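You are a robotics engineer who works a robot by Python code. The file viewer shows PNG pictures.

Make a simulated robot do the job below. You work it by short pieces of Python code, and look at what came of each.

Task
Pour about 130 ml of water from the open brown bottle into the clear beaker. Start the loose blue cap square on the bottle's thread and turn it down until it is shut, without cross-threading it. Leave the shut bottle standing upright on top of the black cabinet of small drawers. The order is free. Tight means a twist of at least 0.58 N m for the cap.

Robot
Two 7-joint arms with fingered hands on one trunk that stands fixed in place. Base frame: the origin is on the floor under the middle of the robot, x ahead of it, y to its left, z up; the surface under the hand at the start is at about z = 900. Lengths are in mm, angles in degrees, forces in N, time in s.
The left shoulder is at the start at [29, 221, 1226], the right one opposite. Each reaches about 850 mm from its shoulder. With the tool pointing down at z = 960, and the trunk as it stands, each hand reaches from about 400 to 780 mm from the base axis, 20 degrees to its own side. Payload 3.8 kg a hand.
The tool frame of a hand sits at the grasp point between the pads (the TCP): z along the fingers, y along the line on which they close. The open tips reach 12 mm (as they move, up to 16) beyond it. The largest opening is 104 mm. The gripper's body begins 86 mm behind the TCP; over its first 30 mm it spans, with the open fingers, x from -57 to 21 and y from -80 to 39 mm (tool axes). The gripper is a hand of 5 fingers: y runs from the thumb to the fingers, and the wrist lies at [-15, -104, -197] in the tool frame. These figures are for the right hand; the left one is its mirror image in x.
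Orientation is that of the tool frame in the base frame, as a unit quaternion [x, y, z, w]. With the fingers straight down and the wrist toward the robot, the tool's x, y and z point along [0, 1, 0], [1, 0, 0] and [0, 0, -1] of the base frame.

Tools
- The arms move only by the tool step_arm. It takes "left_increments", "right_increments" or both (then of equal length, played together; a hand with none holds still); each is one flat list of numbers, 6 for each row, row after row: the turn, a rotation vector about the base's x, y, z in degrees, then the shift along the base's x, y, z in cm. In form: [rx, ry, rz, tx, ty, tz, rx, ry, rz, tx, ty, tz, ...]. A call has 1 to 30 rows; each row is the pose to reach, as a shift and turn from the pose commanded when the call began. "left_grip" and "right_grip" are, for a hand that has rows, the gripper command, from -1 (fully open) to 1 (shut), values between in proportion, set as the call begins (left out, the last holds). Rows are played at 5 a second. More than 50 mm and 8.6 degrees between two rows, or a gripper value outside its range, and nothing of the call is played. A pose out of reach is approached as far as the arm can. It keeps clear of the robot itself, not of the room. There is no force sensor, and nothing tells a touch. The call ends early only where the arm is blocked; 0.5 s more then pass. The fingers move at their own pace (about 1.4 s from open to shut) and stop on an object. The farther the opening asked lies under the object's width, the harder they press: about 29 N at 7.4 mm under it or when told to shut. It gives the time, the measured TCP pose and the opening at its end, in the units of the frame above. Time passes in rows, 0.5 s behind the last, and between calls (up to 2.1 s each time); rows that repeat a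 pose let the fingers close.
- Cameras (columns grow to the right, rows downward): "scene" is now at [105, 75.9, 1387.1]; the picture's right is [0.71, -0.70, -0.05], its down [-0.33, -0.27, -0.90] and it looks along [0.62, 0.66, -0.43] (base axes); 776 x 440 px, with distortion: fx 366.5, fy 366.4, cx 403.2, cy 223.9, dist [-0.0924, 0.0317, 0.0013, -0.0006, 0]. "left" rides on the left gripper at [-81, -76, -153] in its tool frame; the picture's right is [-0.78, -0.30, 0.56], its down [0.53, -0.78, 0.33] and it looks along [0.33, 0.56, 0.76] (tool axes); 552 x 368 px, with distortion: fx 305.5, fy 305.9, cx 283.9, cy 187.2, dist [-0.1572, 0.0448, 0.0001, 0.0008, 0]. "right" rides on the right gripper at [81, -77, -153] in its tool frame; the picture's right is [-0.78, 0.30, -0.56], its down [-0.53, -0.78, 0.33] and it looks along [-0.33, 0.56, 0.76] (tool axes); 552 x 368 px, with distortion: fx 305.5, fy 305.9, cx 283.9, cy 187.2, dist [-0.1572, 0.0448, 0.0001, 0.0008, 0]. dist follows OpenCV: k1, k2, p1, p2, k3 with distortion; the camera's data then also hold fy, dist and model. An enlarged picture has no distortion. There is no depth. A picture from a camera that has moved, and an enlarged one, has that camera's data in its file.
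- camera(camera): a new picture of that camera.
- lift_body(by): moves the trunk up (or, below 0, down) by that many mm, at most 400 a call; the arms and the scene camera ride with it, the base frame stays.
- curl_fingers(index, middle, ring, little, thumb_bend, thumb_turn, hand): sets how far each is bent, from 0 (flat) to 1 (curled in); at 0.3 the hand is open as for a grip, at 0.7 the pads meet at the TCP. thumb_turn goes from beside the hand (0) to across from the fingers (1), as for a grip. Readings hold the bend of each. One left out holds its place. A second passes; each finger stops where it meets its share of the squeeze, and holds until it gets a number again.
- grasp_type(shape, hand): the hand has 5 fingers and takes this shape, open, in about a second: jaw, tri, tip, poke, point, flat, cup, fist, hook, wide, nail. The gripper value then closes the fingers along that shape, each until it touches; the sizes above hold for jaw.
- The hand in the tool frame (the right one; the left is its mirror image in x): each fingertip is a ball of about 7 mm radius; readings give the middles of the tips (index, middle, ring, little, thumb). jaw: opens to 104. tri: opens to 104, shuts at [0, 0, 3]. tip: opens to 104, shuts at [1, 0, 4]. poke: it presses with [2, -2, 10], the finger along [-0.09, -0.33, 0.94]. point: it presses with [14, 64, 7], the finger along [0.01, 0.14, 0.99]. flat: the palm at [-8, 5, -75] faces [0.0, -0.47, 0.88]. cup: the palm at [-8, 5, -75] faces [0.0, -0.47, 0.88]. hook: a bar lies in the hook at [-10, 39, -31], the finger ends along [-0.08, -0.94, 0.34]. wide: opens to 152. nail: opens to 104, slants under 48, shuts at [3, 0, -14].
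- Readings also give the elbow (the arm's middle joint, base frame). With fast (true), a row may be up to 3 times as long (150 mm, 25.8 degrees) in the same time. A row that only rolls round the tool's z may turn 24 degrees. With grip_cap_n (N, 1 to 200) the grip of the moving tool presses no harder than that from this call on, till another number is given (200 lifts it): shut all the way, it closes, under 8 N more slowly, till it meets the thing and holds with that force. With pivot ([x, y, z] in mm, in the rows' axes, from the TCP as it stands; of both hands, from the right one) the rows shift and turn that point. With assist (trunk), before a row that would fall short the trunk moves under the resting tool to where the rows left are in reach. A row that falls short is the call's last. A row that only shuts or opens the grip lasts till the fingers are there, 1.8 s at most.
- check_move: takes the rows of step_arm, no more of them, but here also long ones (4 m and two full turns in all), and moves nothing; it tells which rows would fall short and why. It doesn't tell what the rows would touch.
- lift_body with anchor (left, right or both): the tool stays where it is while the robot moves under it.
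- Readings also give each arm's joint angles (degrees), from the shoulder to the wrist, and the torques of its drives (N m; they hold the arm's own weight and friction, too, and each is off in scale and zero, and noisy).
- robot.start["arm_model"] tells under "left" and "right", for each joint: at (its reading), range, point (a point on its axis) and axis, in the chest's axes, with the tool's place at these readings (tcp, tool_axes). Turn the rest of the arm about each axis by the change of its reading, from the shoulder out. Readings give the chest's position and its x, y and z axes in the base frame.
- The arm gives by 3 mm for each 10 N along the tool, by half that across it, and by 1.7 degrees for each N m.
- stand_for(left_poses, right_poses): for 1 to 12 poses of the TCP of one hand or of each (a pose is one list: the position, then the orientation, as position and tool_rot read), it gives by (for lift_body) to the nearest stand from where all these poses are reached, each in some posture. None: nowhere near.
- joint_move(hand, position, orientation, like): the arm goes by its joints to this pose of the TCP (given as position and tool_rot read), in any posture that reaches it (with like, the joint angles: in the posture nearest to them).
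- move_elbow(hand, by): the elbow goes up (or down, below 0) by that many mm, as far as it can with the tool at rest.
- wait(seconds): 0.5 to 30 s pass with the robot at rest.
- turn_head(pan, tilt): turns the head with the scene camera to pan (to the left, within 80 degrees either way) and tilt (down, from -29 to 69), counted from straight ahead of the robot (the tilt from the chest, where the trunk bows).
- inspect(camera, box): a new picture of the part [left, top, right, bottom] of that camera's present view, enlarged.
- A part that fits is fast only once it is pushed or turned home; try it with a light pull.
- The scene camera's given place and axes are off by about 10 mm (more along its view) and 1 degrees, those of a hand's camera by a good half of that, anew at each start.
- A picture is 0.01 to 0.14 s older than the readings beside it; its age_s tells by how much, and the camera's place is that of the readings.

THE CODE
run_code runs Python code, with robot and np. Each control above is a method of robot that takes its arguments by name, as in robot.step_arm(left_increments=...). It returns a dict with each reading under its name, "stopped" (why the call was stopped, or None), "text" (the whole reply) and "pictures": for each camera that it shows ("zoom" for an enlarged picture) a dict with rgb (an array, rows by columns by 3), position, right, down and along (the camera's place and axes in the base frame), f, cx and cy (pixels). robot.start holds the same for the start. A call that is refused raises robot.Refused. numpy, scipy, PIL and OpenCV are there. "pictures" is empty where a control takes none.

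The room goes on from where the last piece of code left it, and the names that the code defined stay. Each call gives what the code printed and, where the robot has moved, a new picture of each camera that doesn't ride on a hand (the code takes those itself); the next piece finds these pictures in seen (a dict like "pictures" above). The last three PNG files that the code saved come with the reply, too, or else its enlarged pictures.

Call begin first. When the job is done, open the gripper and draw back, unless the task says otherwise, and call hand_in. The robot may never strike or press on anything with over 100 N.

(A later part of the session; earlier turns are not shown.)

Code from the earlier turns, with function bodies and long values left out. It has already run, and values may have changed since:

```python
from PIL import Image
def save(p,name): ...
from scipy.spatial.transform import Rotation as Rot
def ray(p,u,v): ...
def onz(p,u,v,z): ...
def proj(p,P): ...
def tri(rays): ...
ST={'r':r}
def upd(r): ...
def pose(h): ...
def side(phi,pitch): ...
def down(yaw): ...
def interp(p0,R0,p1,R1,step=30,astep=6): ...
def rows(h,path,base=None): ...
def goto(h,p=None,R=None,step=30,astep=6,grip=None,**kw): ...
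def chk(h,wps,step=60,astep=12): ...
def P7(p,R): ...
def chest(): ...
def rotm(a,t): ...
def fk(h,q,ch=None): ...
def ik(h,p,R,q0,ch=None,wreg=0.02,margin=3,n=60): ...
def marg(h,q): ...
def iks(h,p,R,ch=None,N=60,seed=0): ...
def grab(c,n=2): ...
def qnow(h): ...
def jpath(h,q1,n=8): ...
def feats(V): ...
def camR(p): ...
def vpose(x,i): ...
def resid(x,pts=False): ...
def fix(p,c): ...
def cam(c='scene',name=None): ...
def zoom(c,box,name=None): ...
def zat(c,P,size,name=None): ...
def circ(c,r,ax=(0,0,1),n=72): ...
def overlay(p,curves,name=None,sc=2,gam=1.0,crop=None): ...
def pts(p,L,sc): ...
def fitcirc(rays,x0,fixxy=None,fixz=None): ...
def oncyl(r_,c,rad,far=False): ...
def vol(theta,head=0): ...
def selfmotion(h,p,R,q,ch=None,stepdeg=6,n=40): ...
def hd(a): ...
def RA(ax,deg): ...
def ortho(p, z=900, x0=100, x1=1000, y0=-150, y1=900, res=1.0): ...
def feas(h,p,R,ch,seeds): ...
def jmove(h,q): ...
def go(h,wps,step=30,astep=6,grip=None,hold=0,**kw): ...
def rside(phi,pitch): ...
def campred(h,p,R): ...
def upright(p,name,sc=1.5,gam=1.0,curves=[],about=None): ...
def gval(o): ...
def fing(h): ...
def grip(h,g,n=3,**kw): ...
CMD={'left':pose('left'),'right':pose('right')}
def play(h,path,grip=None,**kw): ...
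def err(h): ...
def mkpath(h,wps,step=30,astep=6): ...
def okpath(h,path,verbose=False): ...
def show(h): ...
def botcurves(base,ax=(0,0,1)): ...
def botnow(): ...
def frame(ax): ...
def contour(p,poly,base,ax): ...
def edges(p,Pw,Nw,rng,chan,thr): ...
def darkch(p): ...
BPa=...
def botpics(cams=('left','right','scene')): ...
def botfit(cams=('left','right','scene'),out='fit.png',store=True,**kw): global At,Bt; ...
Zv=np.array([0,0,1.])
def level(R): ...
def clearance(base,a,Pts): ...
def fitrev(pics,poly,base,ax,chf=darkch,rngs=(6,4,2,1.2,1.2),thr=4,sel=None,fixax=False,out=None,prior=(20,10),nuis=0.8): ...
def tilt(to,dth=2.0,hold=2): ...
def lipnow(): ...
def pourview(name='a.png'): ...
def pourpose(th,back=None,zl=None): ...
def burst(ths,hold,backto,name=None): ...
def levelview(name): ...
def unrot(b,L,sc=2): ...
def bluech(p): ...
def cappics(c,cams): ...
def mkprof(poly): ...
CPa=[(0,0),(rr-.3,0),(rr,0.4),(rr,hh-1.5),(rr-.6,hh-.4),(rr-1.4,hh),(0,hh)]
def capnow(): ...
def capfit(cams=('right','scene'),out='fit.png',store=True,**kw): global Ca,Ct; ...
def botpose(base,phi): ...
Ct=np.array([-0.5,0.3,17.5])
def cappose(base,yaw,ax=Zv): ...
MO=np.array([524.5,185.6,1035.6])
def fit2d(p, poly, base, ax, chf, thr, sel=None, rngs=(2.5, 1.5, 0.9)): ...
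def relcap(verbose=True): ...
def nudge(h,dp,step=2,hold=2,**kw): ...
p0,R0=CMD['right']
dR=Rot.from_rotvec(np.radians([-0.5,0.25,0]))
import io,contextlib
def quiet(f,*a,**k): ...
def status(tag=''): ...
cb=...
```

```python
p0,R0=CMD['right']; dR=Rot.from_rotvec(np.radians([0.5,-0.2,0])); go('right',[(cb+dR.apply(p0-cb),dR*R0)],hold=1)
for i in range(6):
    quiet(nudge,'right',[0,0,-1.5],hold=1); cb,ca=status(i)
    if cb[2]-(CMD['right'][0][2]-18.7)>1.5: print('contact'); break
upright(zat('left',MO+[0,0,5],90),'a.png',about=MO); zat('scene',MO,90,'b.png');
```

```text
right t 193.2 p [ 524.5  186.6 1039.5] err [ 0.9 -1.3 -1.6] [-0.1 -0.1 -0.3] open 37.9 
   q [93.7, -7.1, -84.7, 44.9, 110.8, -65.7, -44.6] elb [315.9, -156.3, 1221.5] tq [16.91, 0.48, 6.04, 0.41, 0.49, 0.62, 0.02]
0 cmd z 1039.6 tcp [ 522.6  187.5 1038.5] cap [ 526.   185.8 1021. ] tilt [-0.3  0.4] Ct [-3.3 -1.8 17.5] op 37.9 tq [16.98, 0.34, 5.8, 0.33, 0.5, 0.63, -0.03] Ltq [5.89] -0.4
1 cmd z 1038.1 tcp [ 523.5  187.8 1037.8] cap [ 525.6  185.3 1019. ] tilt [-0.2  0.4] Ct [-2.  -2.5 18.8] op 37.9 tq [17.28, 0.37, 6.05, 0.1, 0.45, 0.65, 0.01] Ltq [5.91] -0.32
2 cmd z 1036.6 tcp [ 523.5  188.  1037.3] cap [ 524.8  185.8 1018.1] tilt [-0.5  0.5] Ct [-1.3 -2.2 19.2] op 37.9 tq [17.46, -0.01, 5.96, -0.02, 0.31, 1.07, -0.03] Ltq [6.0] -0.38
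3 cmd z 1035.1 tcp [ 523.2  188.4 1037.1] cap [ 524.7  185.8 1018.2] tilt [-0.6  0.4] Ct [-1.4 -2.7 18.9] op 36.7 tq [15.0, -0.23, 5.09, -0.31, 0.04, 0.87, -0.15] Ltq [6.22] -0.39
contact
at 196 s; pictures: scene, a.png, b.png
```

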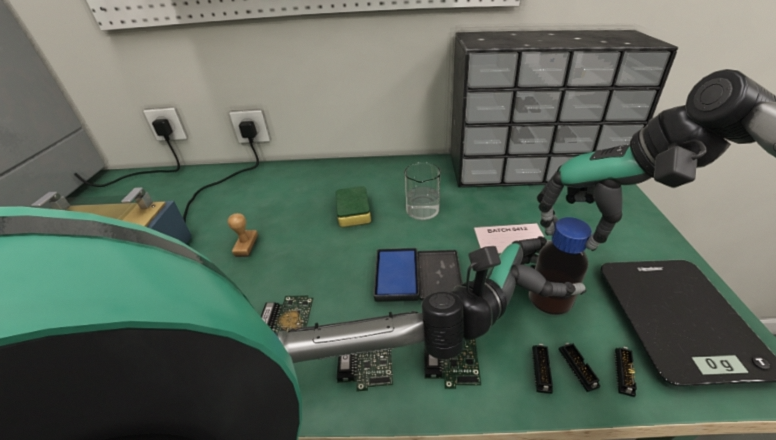

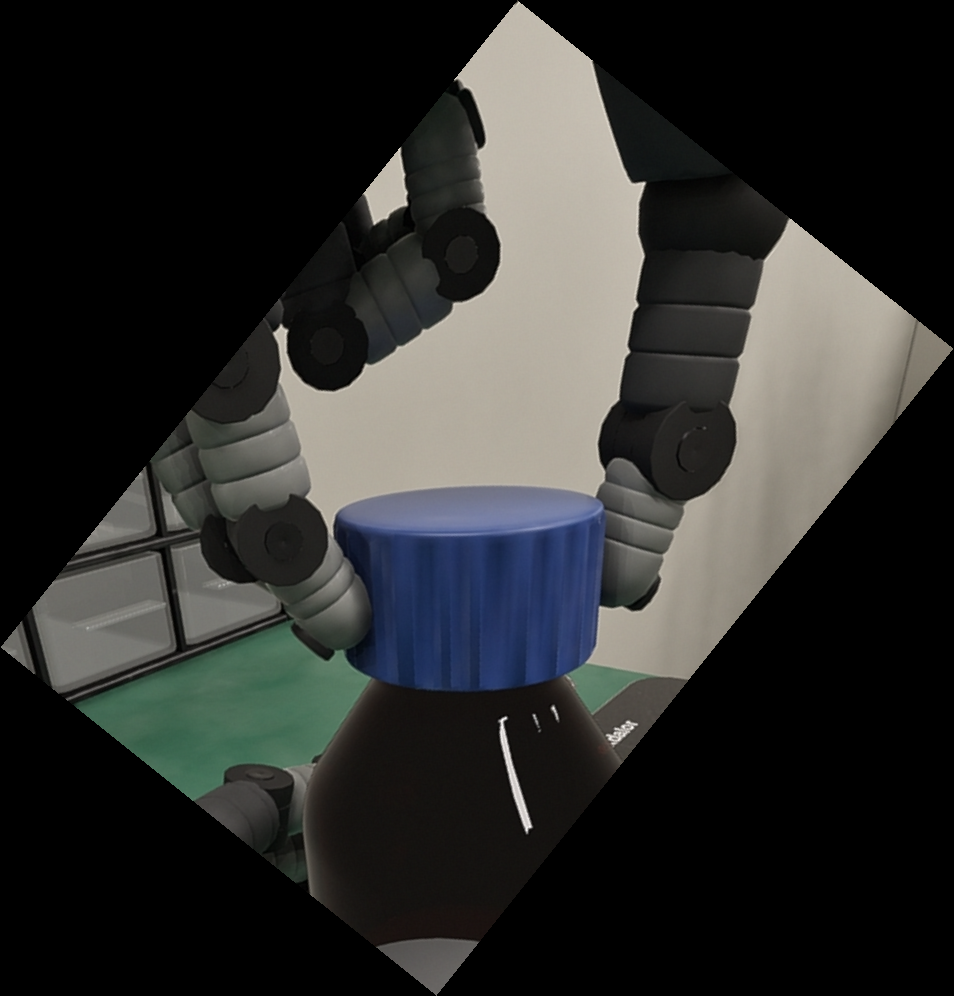

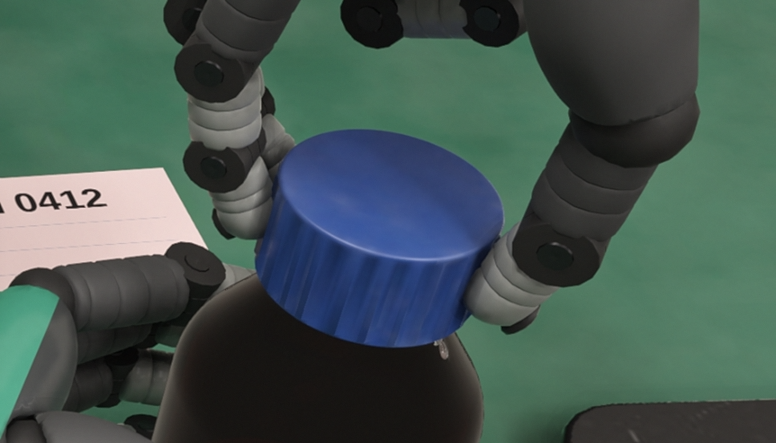

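```python
AX=np.array([524.7,185.8,0]); TURN={'yaw':92.0,'tot':0.0}
def twist(deg,dz=0.0,astep=3.0,hold=1,**kw):
    # deg>0: clockwise seen from above
    p0,R0=CMD['right']; n=max(1,int(np.ceil(abs(deg)/astep))); path=[]
    for k in range(1,n+1):
        dR=RA(Zv,-deg*k/n); path.append((AX+dR.apply(p0-AX)+[0,0,dz*k/n],dR*R0))
    if not okpath('right',path): raise RuntimeError('reach')
    r=play('right',path+[path[-1]]*hold,**kw); TURN['yaw']-=deg
    if r.get('stopped'): raise RuntimeError('stopped')
def status(tag=''):
    cb,ca=quiet(capfit,cams=('left','right','scene'),out=None); r=ST['r']; e=err('right')
    print(tag,'yaw %.0f cmdz %.1f'%(TURN['yaw'],CMD['right'][0][2]),'err',e[0].round(1),e[1].round(1),'cap',cb.round(1),'tilt',np.degrees(ca[:2]).round(1),'Ct',Ct.round(1),'op',r['right_opening'],'tq',r['right_joint torques'],'L',r['left_joint torques'][4:])
    return cb,ca
for i in range(4):
    twist(10,-0.1,astep=2.5); cb,ca=status(i)
    if np.degrees(np.arccos(ca[2]))>2.5 or abs(ST['r']['right_joint torques'][6])>0.4: print('check'); break
upright(zat('left',MO+[0,0,5],90),'a.png',about=MO); zat('scene',MO,90,'b.png');
```

```text
0 yaw 82 cmdz 1035.0 err [-1.3 -0.3  1.9] [-0.2 -0.1 -0. ] cap [ 524.5  185.9 1018.6] tilt [-0.7 -0.1] Ct [-2.  -1.5 18.3] op 37.4 tq [15.63, -0.03, 5.5, -0.85, 0.02, 0.92, 0.0] L [-0.34, -0.2, -0.31]
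1 yaw 72 cmdz 1034.9 err [ 0.3 -1.   0.1] [-0.3 -0.2 -0.1] cap [ 524.6  185.9 1018.9] tilt [0.1 0. ] Ct [-0.2 -1.1 16.1] op 37.5 tq [15.2, 0.52, 6.09, -2.13, -0.21, 0.82, -0.11] L [-0.48, -0.24, -0.3]
2 yaw 62 cmdz 1034.8 err [ 0.1 -1.2  0. ] [-0.1 -0.  -0.1] cap [ 524.4  186.1 1018.3] tilt [-0.3  0.1] Ct [ 0.  -0.9 16.5] op 37.5 tq [15.57, 1.54, 5.84, -1.74, -0.25, 0.83, 0.0] L [-0.41, -0.32, -0.3]
3 yaw 52 cmdz 1034.7 err [-0.7  0.3  1.1] [-0.1  0.2  0.1] cap [ 523.9  185.8 1018.2] tilt [-0.2 -0.4] Ct [-1.2 -2.4 17.6] op 37.8 tq [15.55, 1.81, 5.91, -3.71, -0.55, 0.5, -0.03] L [-0.25, -0.17, -0.33]
at 200 s; pictures: scene, a.png, b.png
```

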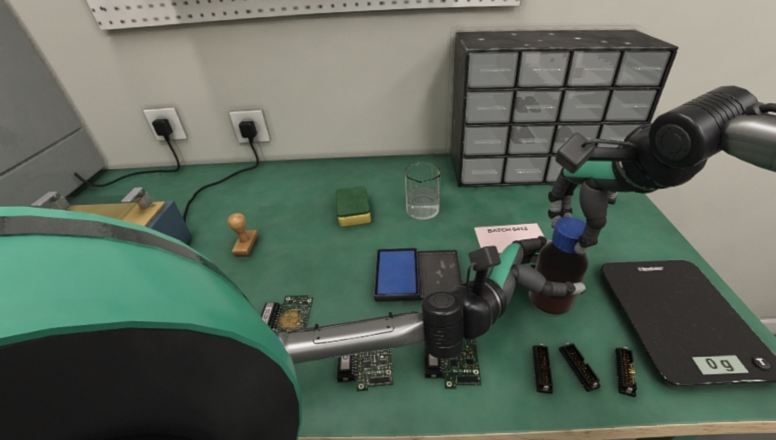

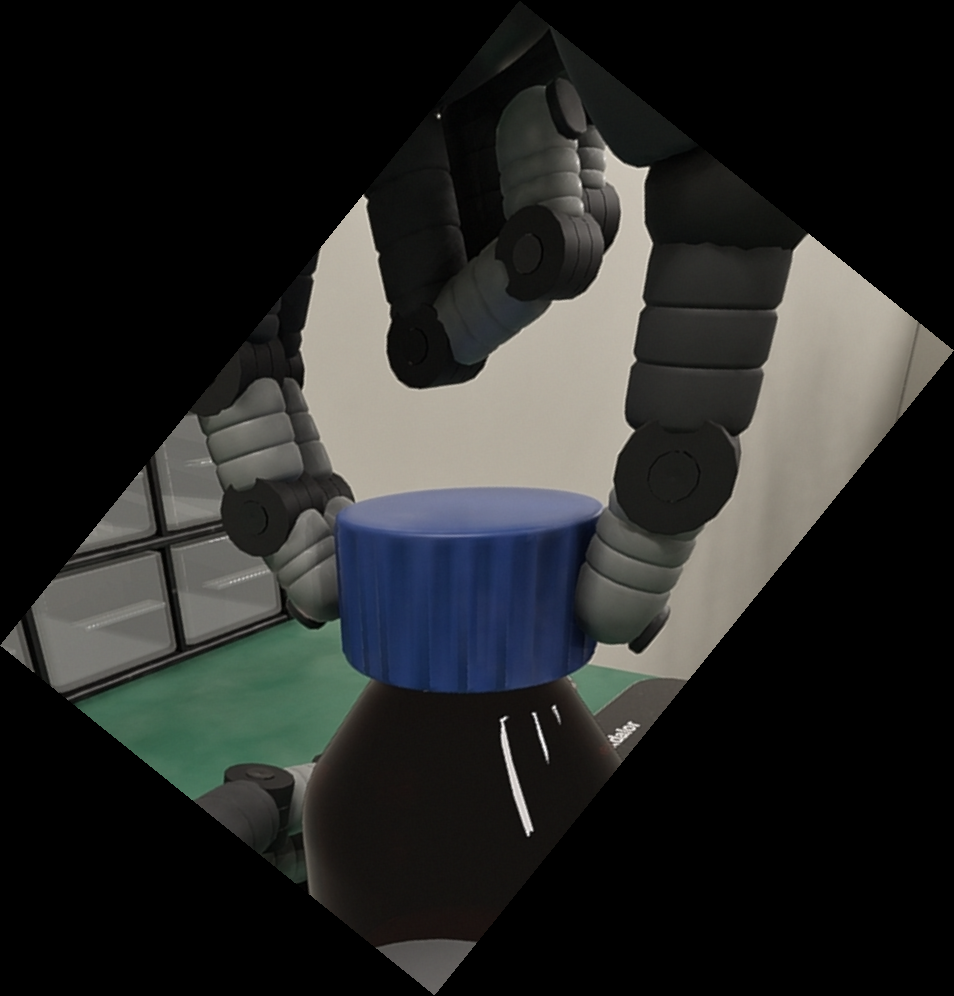

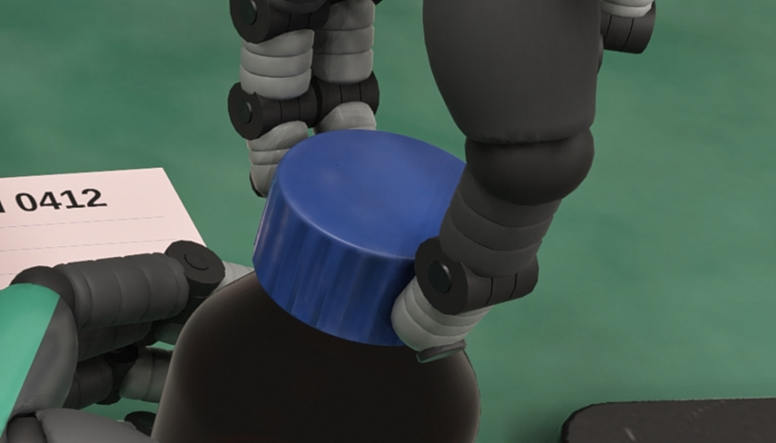

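```python
HC={'c':np.array([524.5,185.8,1018.2]),'b':np.array([524.5,185.6,899.6])}
def caph():
    p=zoom('left',[200,90,440,310]); 
    c,_,_=fit2d(p,CPa,HC['c'],Zv,bluech,3,sel=lambda P:P[:,2]>3); b,_,_=fit2d(p,BPa,HC['b'],Zv,darkch,4,sel=lambda P:(P[:,2]>80)&(P[:,2]<110))
    HC['c']=np.array([524.5,185.8,c[2]]); return c[2]-b[2],c[1]-b[1]
def status(tag=''):
    cb,ca=quiet(capfit,cams=('left','right','scene'),out=None); r=ST['r']; e=err('right')
    print(tag,'yaw %.0f cmdz %.1f'%(TURN['yaw'],CMD['right'][0][2]),'H %.2f dy %.2f'%caph(),'err',e[0].round(1),e[1].round(1),'cap',cb.round(1),'tilt',np.degrees(ca[:2]).round(1),'op',r['right_opening'],'tq',r['right_joint torques'],'L',r['left_joint torques'][4:])
    return cb,ca
status()
for i in range(5):
    twist(15,-0.2,astep=3); cb,ca=status(i)
    if np.degrees(np.arccos(ca[2]))>2.5 or abs(ST['r']['right_joint torques'][6])>0.4: print('check'); break
upright(zat('left',MO+[0,0,5],90),'a.png',about=MO); zat('scene',MO,90,'b.png');
```

```text
yaw 52 cmdz 1034.7 H 119.17 dy -0.14 err [-0.7  0.3  1.1] [-0.1  0.2  0.1] cap [ 523.9  185.7 1018.2] tilt [-0.1 -0.4] op 37.8 tq [15.55, 1.81, 5.91, -3.71, -0.55, 0.5, -0.03] L [-0.25, -0.17, -0.33]
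0 yaw 37 cmdz 1034.5 H 119.05 dy -0.23 err [-0.8  0.4  1. ] [-0.2  0.1  0.1] cap [ 525.7  186.8 1018. ] tilt [-1.8 -0.7] op 37.8 tq [14.56, 2.71, 5.85, -2.74, -0.57, 0.47, 0.03] L [-0.2, -0.16, -0.4]
1 yaw 22 cmdz 1034.3 H 118.89 dy -0.33 err [-1.4  0.8  1.3] [-0.  -0.  -0.1] cap [ 523.8  186.3 1018.1] tilt [-0.2 -0.6] op 36.8 tq [13.8, 2.35, 5.71, -2.3, -0.56, 0.17, 0.05] L [-0.22, -0.13, -0.21]
2 yaw 7 cmdz 1034.1 H 119.43 dy -0.38 err [-1.6 -0.   1.3] [-0.1 -0.1  0.1] cap [ 525.7  185.6 1018.1] tilt [-1.6  0.2] op 37.0 tq [13.95, 1.45, 5.32, -1.1, -0.66, -0.12, 0.04] L [-0.08, 0.0, -0.24]
3 yaw -8 cmdz 1033.9 H 118.63 dy 0.02 err [ 0.6 -0.7  0.6] [-0.   0.2  0.1] cap [ 525.6  185.3 1017.6] tilt [-1. -0.] op 36.8 tq [13.62, 1.26, 4.83, -2.11, -0.73, -0.09, 0.01] L [-0.18, -0.01, -0.25]
4 yaw -23 cmdz 1033.7 H 118.26 dy -0.22 err [ 0.9 -0.6  0.6] [ 0.1  0.1 -0. ] cap [ 525.8  185.6 1016.4] tilt [-1.  -0.1] op 36.8 tq [13.21, 1.25, 4.15, -1.92, -0.85, -0.08, 0.04] L [-0.3, -0.02, -0.28]
at 208 s; pictures: scene, a.png, b.png
```

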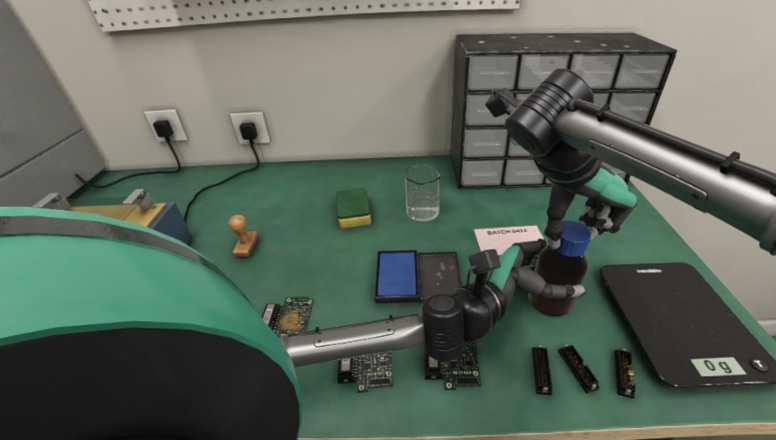

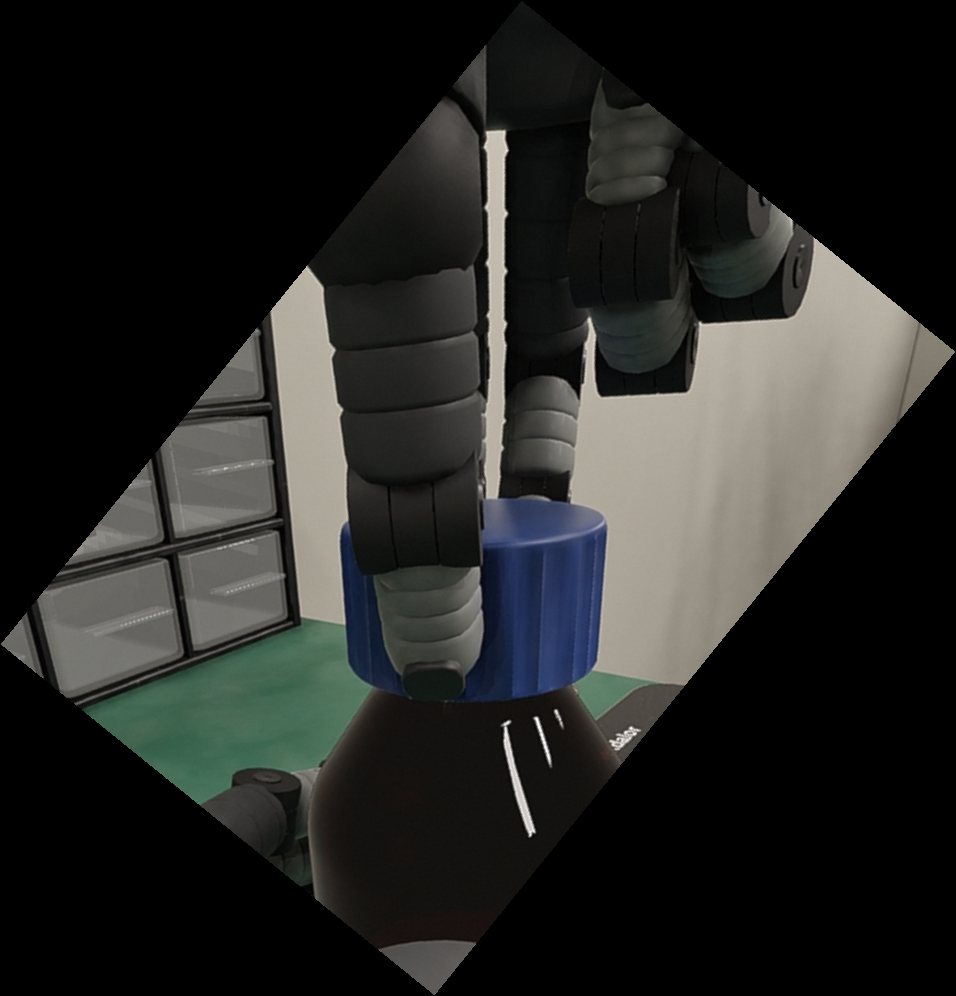

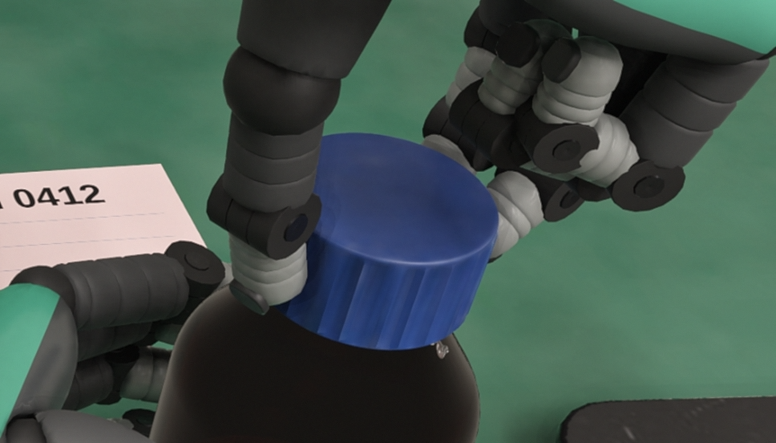

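```python
def regrip(yaw=92,force=15,dz=0.0,push=1.0):
    nudge_z=CMD['right'][0][2]
    quiet(grip,'right',gval(66),n=4)
    h=caph(); zc=899.6+h[0]-0.7   # cap base height
    p0,R0=CMD['right']; y0=TURN['yaw']; path=[]; n=int(np.ceil(abs(yaw-y0)/7.5))
    for k in range(1,n+1):
        y=y0+(yaw-y0)*k/n; R=down(y); path.append((np.array([AX[0],AX[1],zc+17.0+dz])-R.apply([-0.3,-1.0,0]),R))
    if not okpath('right',path): raise RuntimeError('reach')
    r=play('right',path+[path[-1]]*2); TURN['yaw']=yaw
    if r.get('stopped'): raise RuntimeError('stopped')
    status('open')
    quiet(grip,'right',1.0,n=7,grip_cap_n=6); grip('right',1.0,n=4,grip_cap_n=force)
    if push: quiet(nudge,'right',[0,0,-push],hold=1)
    return status('gripped')
regrip()
for i in range(6):
    twist(19,-0.2,astep=3.2); cb,ca=status(i)
    if abs(ST['r']['right_joint torques'][6])>0.3: print('check'); break
upright(zat('left',MO+[0,0,5],90),'a.png',about=MO); zat('scene',MO,90,'b.png');
```

```text
open yaw 92 cmdz 1034.6 H 118.56 dy -0.31 err [-0.5 -0.9 -0.7] [ 0.  -0.1 -0.1] cap [ 524.4  185.3 1017.4] tilt [-0.5  0.1] op 66.5 tq [16.69, -0.9, 5.93, 0.4, 0.5, 0.51, 0.01] L [-0.29, 0.0, -0.26]
  open 38.6 bend [0.56, 0.57, 1.0, 1.0, 0.55, 1.0] tips [[9.0, 25.2, 3.8], [-9.4, 24.9, 4.2], [-25.4, -5.4, -65.5], [-37.3, -4.6, -70.1], [0.8, -29.9, 2.9]]
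gripped yaw 92 cmdz 1033.6 H 118.61 dy -0.45 err [0.  0.4 0.1] [-0.1 -0.2 -0.1] cap [ 524.4  185.7 1016.9] tilt [-0.6  0.4] op 38.6 tq [16.95, 0.09, 5.65, 0.58, 0.46, 0.39, 0.02] L [-0.26, 0.19, -0.26]
0 yaw 73 cmdz 1033.4 H 118.02 dy -0.19 err [-0.3  0.4 -0.2] [-0.  -0.2 -0. ] cap [ 524.7  186.1 1016.6] tilt [-0.6  0.3] op 38.2 tq [15.77, 1.1, 5.8, -0.76, -0.21, 0.48, -0.07] L [-0.23, 0.3, -0.32]
1 yaw 54 cmdz 1033.2 H 118.12 dy 0.06 err [-0.1  0.1 -0. ] [-0.1 -0.2 -0.1] cap [ 524.4  185.7 1016.3] tilt [-0.5  0.1] op 38.2 tq [16.1, 0.93, 6.72, -1.19, -0.13, 0.7, 0.06] L [-0.28, 0.18, -0.3]
2 yaw 35 cmdz 1033.0 H 117.59 dy 0.06 err [ 0.2 -0.1 -0.2] [ 0.1  0.1 -0. ] cap [ 525.   187.6 1016.4] tilt [-1.4 -0.2] op 37.6 tq [15.48, 0.83, 7.7, -3.08, -0.41, 0.88, 0.1] L [-0.13, -0.15, -0.29]
3 yaw 16 cmdz 1032.8 H 118.25 dy 0.29 err [-0.5 -1.2 -0.6] [0.  0.  0.1] cap [ 523.8  186.6 1017.1] tilt [-1.3  0.2] op 37.2 tq [15.62, 0.15, 7.22, -1.0, -0.54, 0.41, 0.09] L [-0.21, -0.32, -0.29]
4 yaw -3 cmdz 1032.6 H 117.24 dy 0.19 err [-0.3 -0.8 -0.5] [0.1 0.2 0. ] cap [ 525.5  187.2 1016.3] tilt [-1.   0.6] op 37.2 tq [14.94, -0.01, 7.07, -0.95, -0.69, 0.6, 0.16] L [-0.12, -0.3, -0.36]
5 yaw -22 cmdz 1032.4 H 117.04 dy -0.06 err [-0.3 -0.8 -0.5] [ 0.   0.2 -0. ] cap [ 524.9  187.4 1016.5] tilt [-1.1  0.5] op 37.2 tq [15.13, -0.01, 5.38, -1.11, -0.92, 0.43, 0.16] L [-0.15, -0.2, -0.38]
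at 227 s; pictures: scene, a.png, b.png
```

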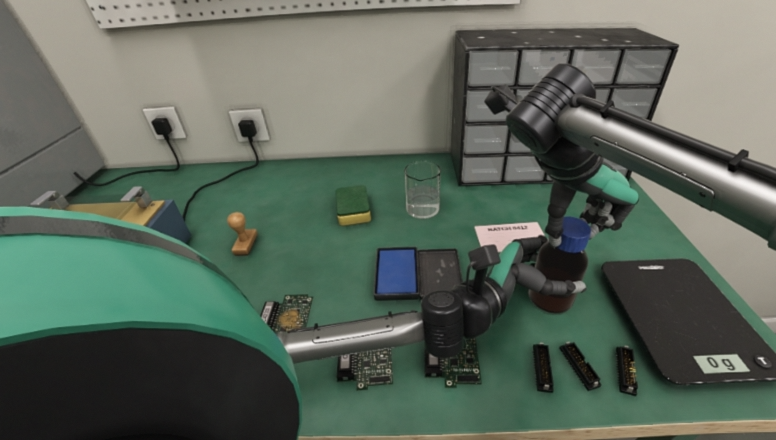

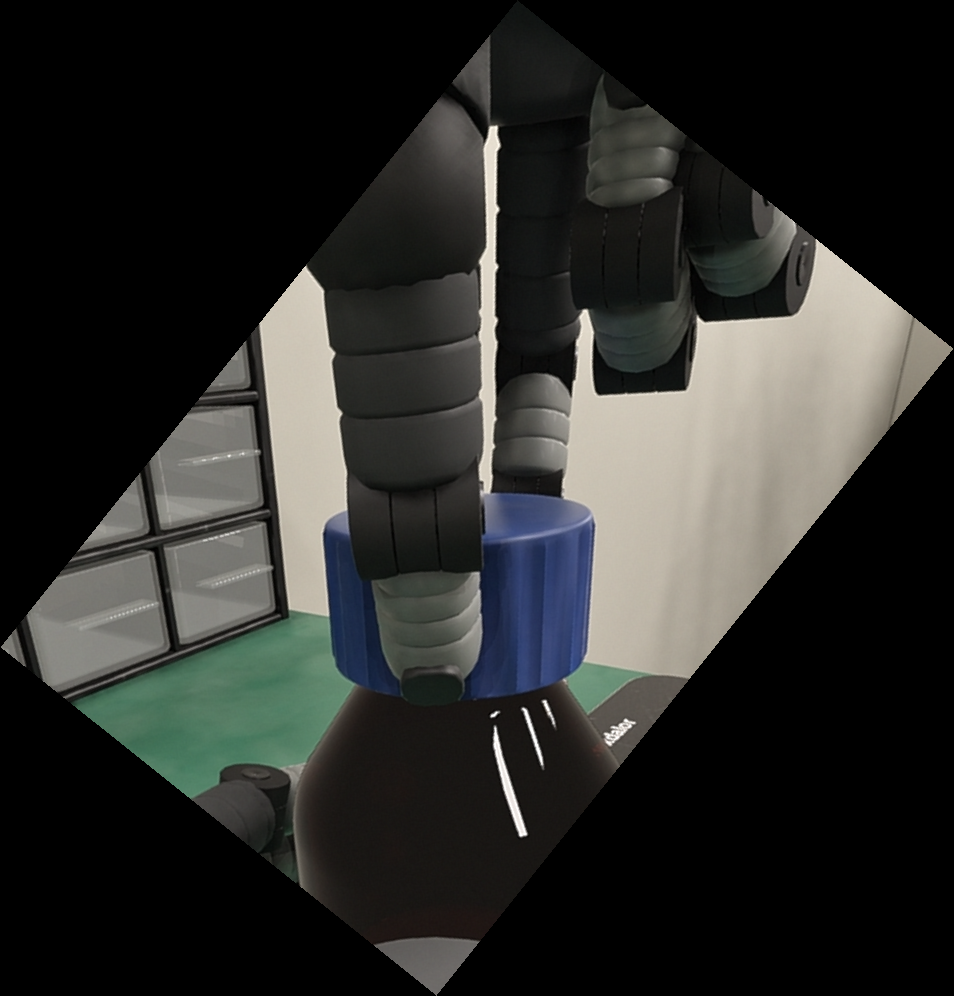

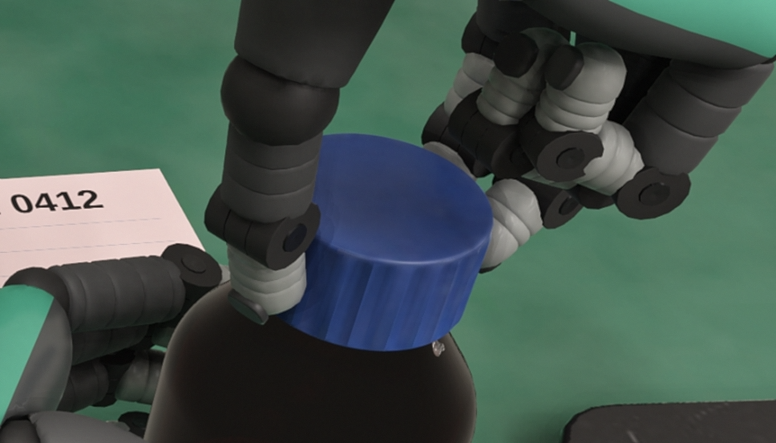

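```python
def regrip(yaw=92,force=15,dz=0.0,push=1.0):
    global AX
    quiet(grip,'right',gval(66),n=4)
    h=caph(); zc=899.6+h[0]-0.7
    def goyaw(n):
        y0=TURN['yaw']; path=[]
        for k in range(1,n+1):
            y=y0+(yaw-y0)*k/n; R=down(y); path.append((np.array([AX[0],AX[1],zc+17.0+dz])-R.apply([-0.3,-1.0,0]),R))
        if not okpath('right',path): raise RuntimeError('reach')
        r=play('right',path+[path[-1]]*2); TURN['yaw']=yaw
        if r.get('stopped'): raise RuntimeError('stopped')
    goyaw(max(1,int(np.ceil(abs(yaw-TURN['yaw'])/7.5))))
    cb,ca=status('open'); c=cb+13*ca; AX=np.array([c[0],c[1],0]); goyaw(1)
    quiet(grip,'right',1.0,n=7,grip_cap_n=6); grip('right',1.0,n=4,grip_cap_n=force)
    if push: quiet(nudge,'right',[0,0,-push],hold=1)
    return status('gripped')
regrip()
for i in range(8):
    twist(14,-0.15,astep=3.5); cb,ca=status(i)
    if abs(ST['r']['right_joint torques'][6])>0.25: print('check'); break
fing('right');fing('left')
upright(zat('left',MO+[0,0,5],90),'a.png',about=MO); zat('scene',MO,90,'b.png');
```

```text
open yaw 92 cmdz 1033.2 H 117.32 dy -0.32 err [ 0.1 -1.   0.1] [ 0.1  0.  -0.2] cap [ 524.5  186.6 1015.9] tilt [-0.7 -0. ] op 67.3 tq [17.07, 0.0, 5.46, 0.91, 0.59, 0.62, 0.05] L [-0.13, -0.08, -0.24]
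  open 36.9 bend [0.55, 0.57, 1.0, 1.0, 0.55, 1.0] tips [[8.8, 26.2, 3.4], [-9.0, 25.1, 4.4], [-25.2, -3.7, -65.0], [-37.2, -6.1, -70.3], [0.0, -29.3, 2.8]]
gripped yaw 92 cmdz 1032.2 H 117.27 dy -0.54 err [-1.3  0.3  0.6] [ 0.   0.  -0.3] cap [ 524.1  186.6 1015.8] tilt [-0.8  0.1] op 37.6 tq [15.67, -0.1, 5.12, 0.61, 0.38, 0.19, -0.03] L [-0.16, 0.19, -0.27]
0 yaw 78 cmdz 1032.1 H 116.96 dy -0.24 err [-0.9  0.1 -0.3] [ 0.2 -0.1  0.1] cap [ 524.   186.6 1016.3] tilt [-0.8  0.1] op 36.5 tq [15.41, 0.47, 5.22, 0.19, 0.16, 0.24, 0.05] L [-0.25, 0.14, -0.28]
1 yaw 64 cmdz 1031.9 H 116.71 dy -0.49 err [-0.7 -0.1 -0.3] [ 0.1 -0.2 -0.1] cap [ 522.9  186.7 1016.3] tilt [-0.7  0.3] op 36.9 tq [14.95, 0.4, 6.02, -0.14, 0.11, 0.42, 0.08] L [-0.06, 0.06, -0.26]
2 yaw 50 cmdz 1031.8 H 116.55 dy -0.51 err [ 0.9 -0.6 -1.1] [-0.1 -0.1 -0.1] cap [ 523.   186.6 1016.2] tilt [-1.1  0.2] op 36.9 tq [13.85, 0.02, 6.38, -1.25, 0.02, 0.6, 0.07] L [-0.18, -0.16, -0.21]
3 yaw 36 cmdz 1031.6 H 116.43 dy -0.15 err [ 1.2 -0.9 -1. ] [ 0.1  0.1 -0. ] cap [ 524.6  186.8 1015.8] tilt [-2.1 -0.5] op 37.0 tq [14.77, 0.3, 6.09, -2.17, -0.4, 0.57, 0.02] L [-0.11, -0.13, -0.25]
4 yaw 22 cmdz 1031.5 H 116.12 dy 0.10 err [-0.9 -1.7  0.2] [ 0.2 -0.1  0. ] cap [ 524.3  187.1 1015.7] tilt [-1.5 -0.4] op 37.0 tq [15.02, 0.61, 6.21, -2.3, -0.6, 0.52, 0.1] L [-0.3, -0.2, -0.2]
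5 yaw 8 cmdz 1031.3 H 116.43 dy 0.17 err [-1.6 -1.4  0.3] [ 0.1 -0.1  0. ] cap [ 523.6  187.7 1015.6] tilt [-0.8 -0.1] op 37.0 tq [14.99, -0.48, 6.57, -0.59, -0.62, 0.62, 0.17] L [-0.04, -0.14, -0.31]
6 yaw -6 cmdz 1031.2 H 116.12 dy 0.08 err [-1.2 -1.2  0.2] [ 0.1  0.1 -0. ] cap [ 525.3  187.6 1015.1] tilt [-1.2  0.4] op 37.0 tq [13.63, -0.15, 5.79, -0.96, -0.84, 0.53, 0.13] L [-0.04, -0.23, -0.34]
7 yaw -20 cmdz 1031.0 H 116.10 dy 0.13 err [ 0.3 -0.1  0.7] [ 0.1  0.2 -0.1] cap [ 525.   187.4 1015. ] tilt [-1.   0.5] op 37.0 tq [13.41, 0.25, 5.37, -0.92, -0.63, 0.55, 0.11] L [-0.15, -0.41, -0.3]
  open 37.0 bend [0.56, 0.57, 1.0, 1.0, 0.55, 1.0] tips [[9.8, 25.6, 4.2], [-7.9, 23.8, 4.5], [-25.2, -3.7, -65.0], [-37.2, -6.1, -70.3], [-0.6, -29.6, 3.2]]
  open 49.3 bend [0.5, 0.49, 0.47, 0.49, 0.55, 1.0] tips [[-6.1, 32.5, 3.7], [11.9, 33.4, 2.6], [28.1, 37.3, -0.4], [42.5, 36.7, -11.8], [0.1, -36.1, 3.3]]
at 248 s; pictures: scene, a.png, b.png
```

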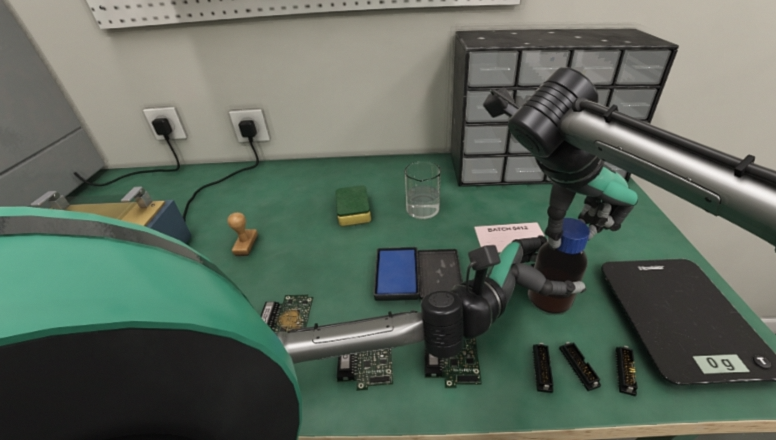

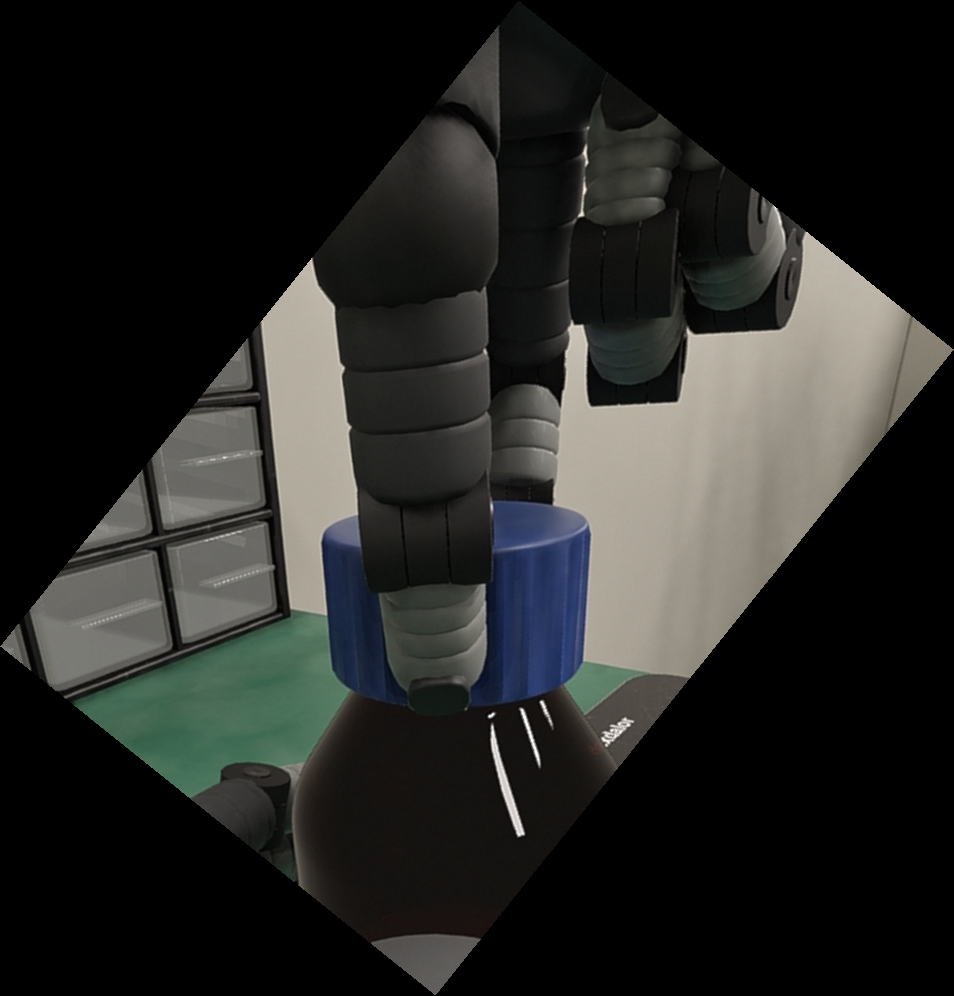

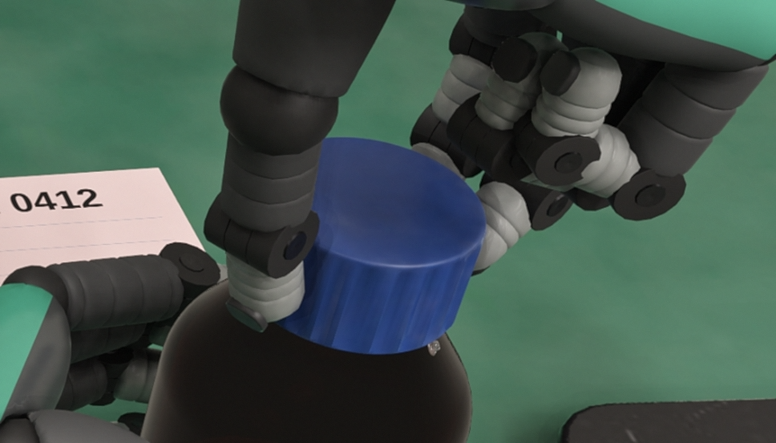

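```python
regrip(force=20)
for i in range(9):
    twist(12.5,-0.13,astep=3.2); cb,ca=status(i)
    if abs(ST['r']['right_joint torques'][6])>0.27: print('check'); break
fing('right');fing('left')
upright(zat('left',MO+[0,0,5],90),'a.png',about=MO); zat('scene',MO,90,'b.png');
```

```text
open yaw 92 cmdz 1031.9 H 115.89 dy -0.25 err [-0.7  0.6 -2.2] [ 0.1 -0.1  0.2] cap [ 524.3  186.8 1014.2] tilt [-0.6 -0. ] op 66.3 tq [17.27, -0.15, 6.2, 0.98, 0.45, 0.57, 0.04] L [-0.12, -0.08, -0.2]
  open 35.3 bend [0.56, 0.57, 1.0, 1.0, 0.55, 1.0] tips [[8.6, 25.1, 4.5], [-9.2, 23.6, 4.3], [-24.2, -5.4, -65.0], [-37.0, -4.9, -69.9], [0.2, -28.8, 3.3]]
gripped yaw 92 cmdz 1030.9 H 116.10 dy -0.47 err [-0.9  0.3 -1. ] [ 0.1 -0.2  0.1] cap [ 523.3  186.9 1014.2] tilt [-0.4 -0.1] op 35.3 tq [16.75, -1.2, 5.88, 0.97, 0.79, -0.02, 0.02] L [-0.11, 0.17, -0.3]
0 yaw 80 cmdz 1030.8 H 115.48 dy -0.46 err [-0.9 -0.1 -1. ] [-0.1 -0.2  0.1] cap [ 522.6  186.1 1014.5] tilt [-0.6  0.2] op 34.6 tq [16.05, -1.12, 6.9, 0.37, 0.57, 0.31, 0.05] L [-0.15, 0.24, -0.28]
1 yaw 67 cmdz 1030.7 H 115.64 dy -0.12 err [-0.7 -1.6  0.2] [-0.2 -0.2  0.2] cap [ 523.2  186.3 1014.7] tilt [-0.5  0.2] op 35.7 tq [16.2, -0.31, 7.31, 0.03, 0.5, 0.51, 0.06] L [-0.06, 0.3, -0.22]
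2 yaw 54 cmdz 1030.5 H 115.45 dy -0.09 err [-0.6 -1.6  0.3] [-0.  -0.1 -0. ] cap [ 523.3  186.4 1014.8] tilt [-0.7 -0.2] op 34.7 tq [14.97, -0.16, 7.18, -1.43, -0.01, 0.76, 0.02] L [0.0, -0.09, -0.19]
3 yaw 42 cmdz 1030.4 H 115.69 dy 0.53 err [-0.7 -1.5  0.3] [ 0.   0.1 -0.2] cap [ 523.8  187.1 1014.7] tilt [-1.3 -0.4] op 34.3 tq [15.22, 0.3, 6.4, -1.71, -0.36, 0.65, 0.06] L [-0.08, -0.09, -0.21]
4 yaw 30 cmdz 1030.3 H 115.87 dy -0.04 err [-0.9 -1.3 -1. ] [-0.   0.2 -0. ] cap [ 524.3  187.8 1014.3] tilt [-0.9 -0.2] op 34.3 tq [14.28, 0.59, 7.03, -2.15, -0.33, 0.77, 0.11] L [-0.03, -0.27, -0.28]
5 yaw 17 cmdz 1030.1 H 116.10 dy 0.31 err [-1.3 -1.3  0.3] [-0.1  0.1  0.4] cap [ 522.4  187.1 1015.2] tilt [-0.9  0.4] op 33.7 tq [14.67, -0.34, 6.5, -0.95, -0.37, 0.42, 0.19] L [-0.08, -0.13, -0.27]
6 yaw 4 cmdz 1030.0 H 115.80 dy -0.05 err [-1.  -0.8  0.3] [-0.2  0.2  0.6] cap [ 523.6  188.  1014.6] tilt [-0.9 -0.2] op 33.3 tq [15.08, 1.29, 6.59, -1.06, -0.7, 0.14, 0.34] L [-0.06, 0.0, -0.23]
check
  open 33.3 bend [0.57, 0.57, 1.0, 1.0, 0.58, 1.0] tips [[8.2, 24.4, 5.2], [-7.7, 24.4, 3.3], [-25.2, -4.4, -65.0], [-37.5, -4.7, -71.3], [-3.9, -29.1, 3.3]]
  open 49.7 bend [0.5, 0.49, 0.48, 0.49, 0.55, 1.0] tips [[-6.1, 32.5, 3.7], [9.8, 34.2, 2.3], [28.0, 36.6, 0.1], [42.9, 36.8, -12.0], [0.1, -36.1, 3.3]]
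at 268 s; pictures: scene, a.png, b.png
```

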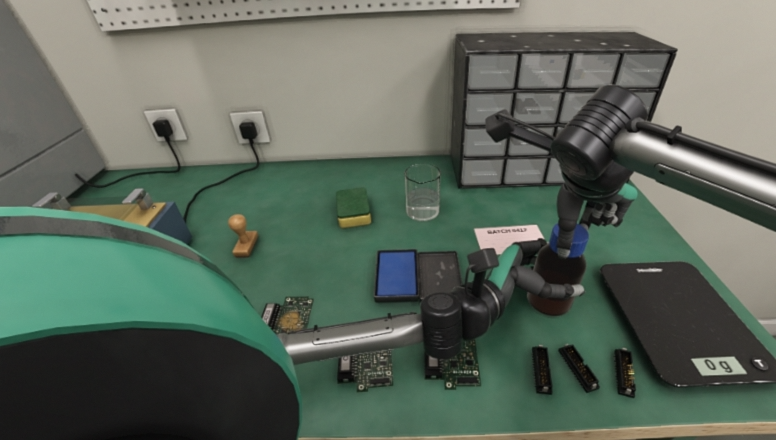

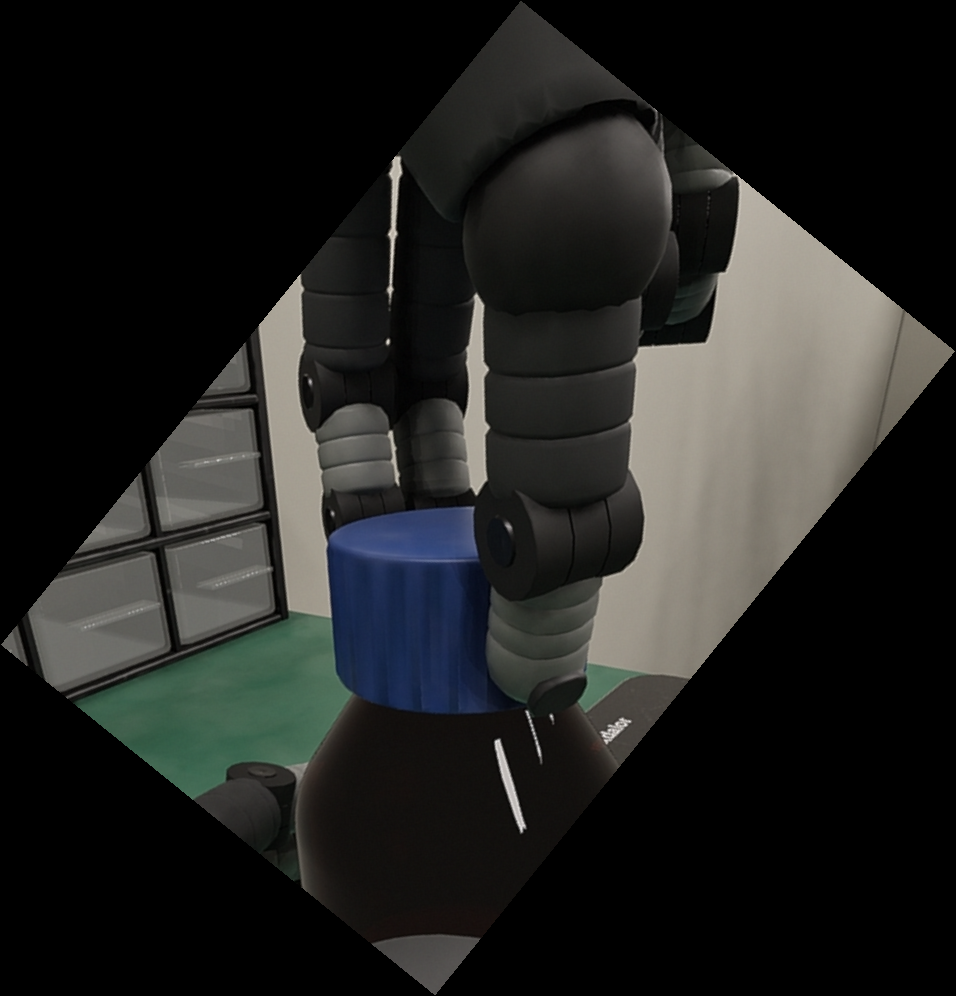

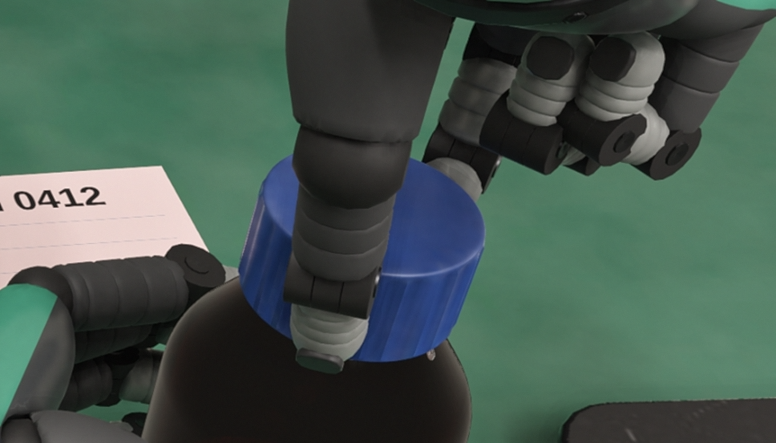

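```python
def tstat(tag=''):
    r=ST['r']; e=err('right'); el=err('left'); f=fk('right',qnow('right')); ej=np.degrees((Rot.from_matrix(f[1])*CMD['right'][1].inv()).as_rotvec())
    t=np.array(r['right_fingertips'])
    print(tag,'yaw %.0f'%TURN['yaw'],'R err',e[0].round(1),e[1].round(2),'byjoints',ej.round(2),'| L err',el[0].round(1),el[1].round(2),'| tq',r['right_joint torques'][3:],'L',r['left_joint torques'][4:],'op',r['right_opening'],'tips',t[[0,1,4]].round(0).tolist())
    return e[1][2]
tstat()
quiet(grip,'right',1.0,n=4,grip_cap_n=200); tstat('full')
TP=[zat('right',capnow()[0]+[0,0,13],60)]
for i in range(5):
    twist(4,0,astep=2,hold=1); y=tstat(i); TP.append(zat('right',capnow()[0]+[0,0,13],60))
    if y>1.45 or abs(ST['r']['right_fingertips'][4][0])>11: break
fing('left')
Image.fromarray(np.hstack([TP[0]['rgb'],TP[-1]['rgb']]).astype(np.uint8)).save('c.png')
upright(zat('left',MO+[0,0,5],90),'a.png',about=MO); zat('scene',MO-[0,0,40],170,'b.png');
```

```text
yaw 4 R err [-1.  -0.8  0.3] [-0.17  0.16  0.61] byjoints [-0.2   0.2   0.59] | L err [-1.5 -0.   0.3] [ 0.02 -0.24 -0.86] | tq [-1.06, -0.7, 0.14, 0.34] L [-0.06, 0.0, -0.23] op 33.3 tips [[8.0, 24.0, 5.0], [-8.0, 24.0, 3.0], [-4.0, -29.0, 3.0]]
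full yaw 4 R err [-1.2 -1.6  0.1] [-0.17  0.16  0.61] byjoints [-0.17  0.18  0.73] | L err [-1.6 -0.1  0.3] [ 0.14 -0.37 -0.9 ] | tq [-1.45, -0.61, 0.08, 0.35] L [-0.15, 0.02, -0.2] op 31.5 tips [[8.0, 24.0, 5.0], [-8.0, 24.0, 3.0], [-2.0, -29.0, 3.0]]
0 yaw 0 R err [-1.4 -1.4  0.1] [-0.16  0.32  1.12] byjoints [-0.14  0.3   1.09] | L err [-1.6 -0.2  0.3] [ 0.08 -0.25 -1.15] | tq [-1.98, -0.71, 0.13, 0.54] L [-0.17, 0.02, -0.18] op 31.6 tips [[8.0, 24.0, 5.0], [-8.0, 24.0, 3.0], [-1.0, -28.0, 3.0]]
1 yaw -4 R err [-2.7  0.5 -1.6] [-0.06  0.57  0.75] byjoints [-0.04  0.51  0.79] | L err [ 0.1 -3.  -0.5] [ 0.08 -0.43 -1.24] | tq [-3.63, -1.66, -0.39, 0.43] L [-0.05, 0.15, -0.14] op 31.6 tips [[8.0, 24.0, 5.0], [-10.0, 22.0, 4.0], [4.0, -30.0, 3.0]]
2 yaw -8 R err [-2.9  1.3 -0. ] [0.36 0.46 1.18] byjoints [0.32 0.35 1.12] | L err [ 0.1 -3.1 -0.6] [ 0.27 -0.41 -1.28] | tq [-3.66, -1.59, -0.66, 0.5] L [-0.02, 0.26, -0.03] op 31.4 tips [[8.0, 24.0, 5.0], [-10.0, 23.0, 4.0], [2.0, -31.0, 3.0]]
3 yaw -12 R err [-3.   1.4 -0. ] [0.03 0.32 1.27] byjoints [0.06 0.32 1.23] | L err [ 0.1 -3.3 -0.7] [ 0.19 -0.37 -1.35] | tq [-3.85, -1.57, -0.91, 0.47] L [-0.14, 0.34, 0.01] op 31.1 tips [[9.0, 23.0, 4.0], [-10.0, 23.0, 4.0], [-0.0, -30.0, 3.0]]
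4 yaw -16 R err [-3.   1.5 -0. ] [0.04 0.32 1.69] byjoints [0.02 0.36 1.54] | L err [-0.  -3.5 -0.8] [ 0.55 -0.52 -1.45] | tq [-3.82, -1.5, -1.28, 0.53] L [-0.07, 0.53, 0.13] op 31.0 tips [[9.0, 23.0, 4.0], [-7.0, 22.0, 4.0], [-2.0, -30.0, 2.0]]
  open 47.9 bend [0.52, 0.52, 0.49, 0.49, 0.5, 1.0] tips [[-5.8, 30.2, 4.1], [9.8, 30.7, 2.8], [27.1, 35.0, 0.0], [42.0, 38.2, -13.0], [0.8, -29.4, 1.7]]
at 273 s; pictures: scene, c.png, a.png, b.png
```

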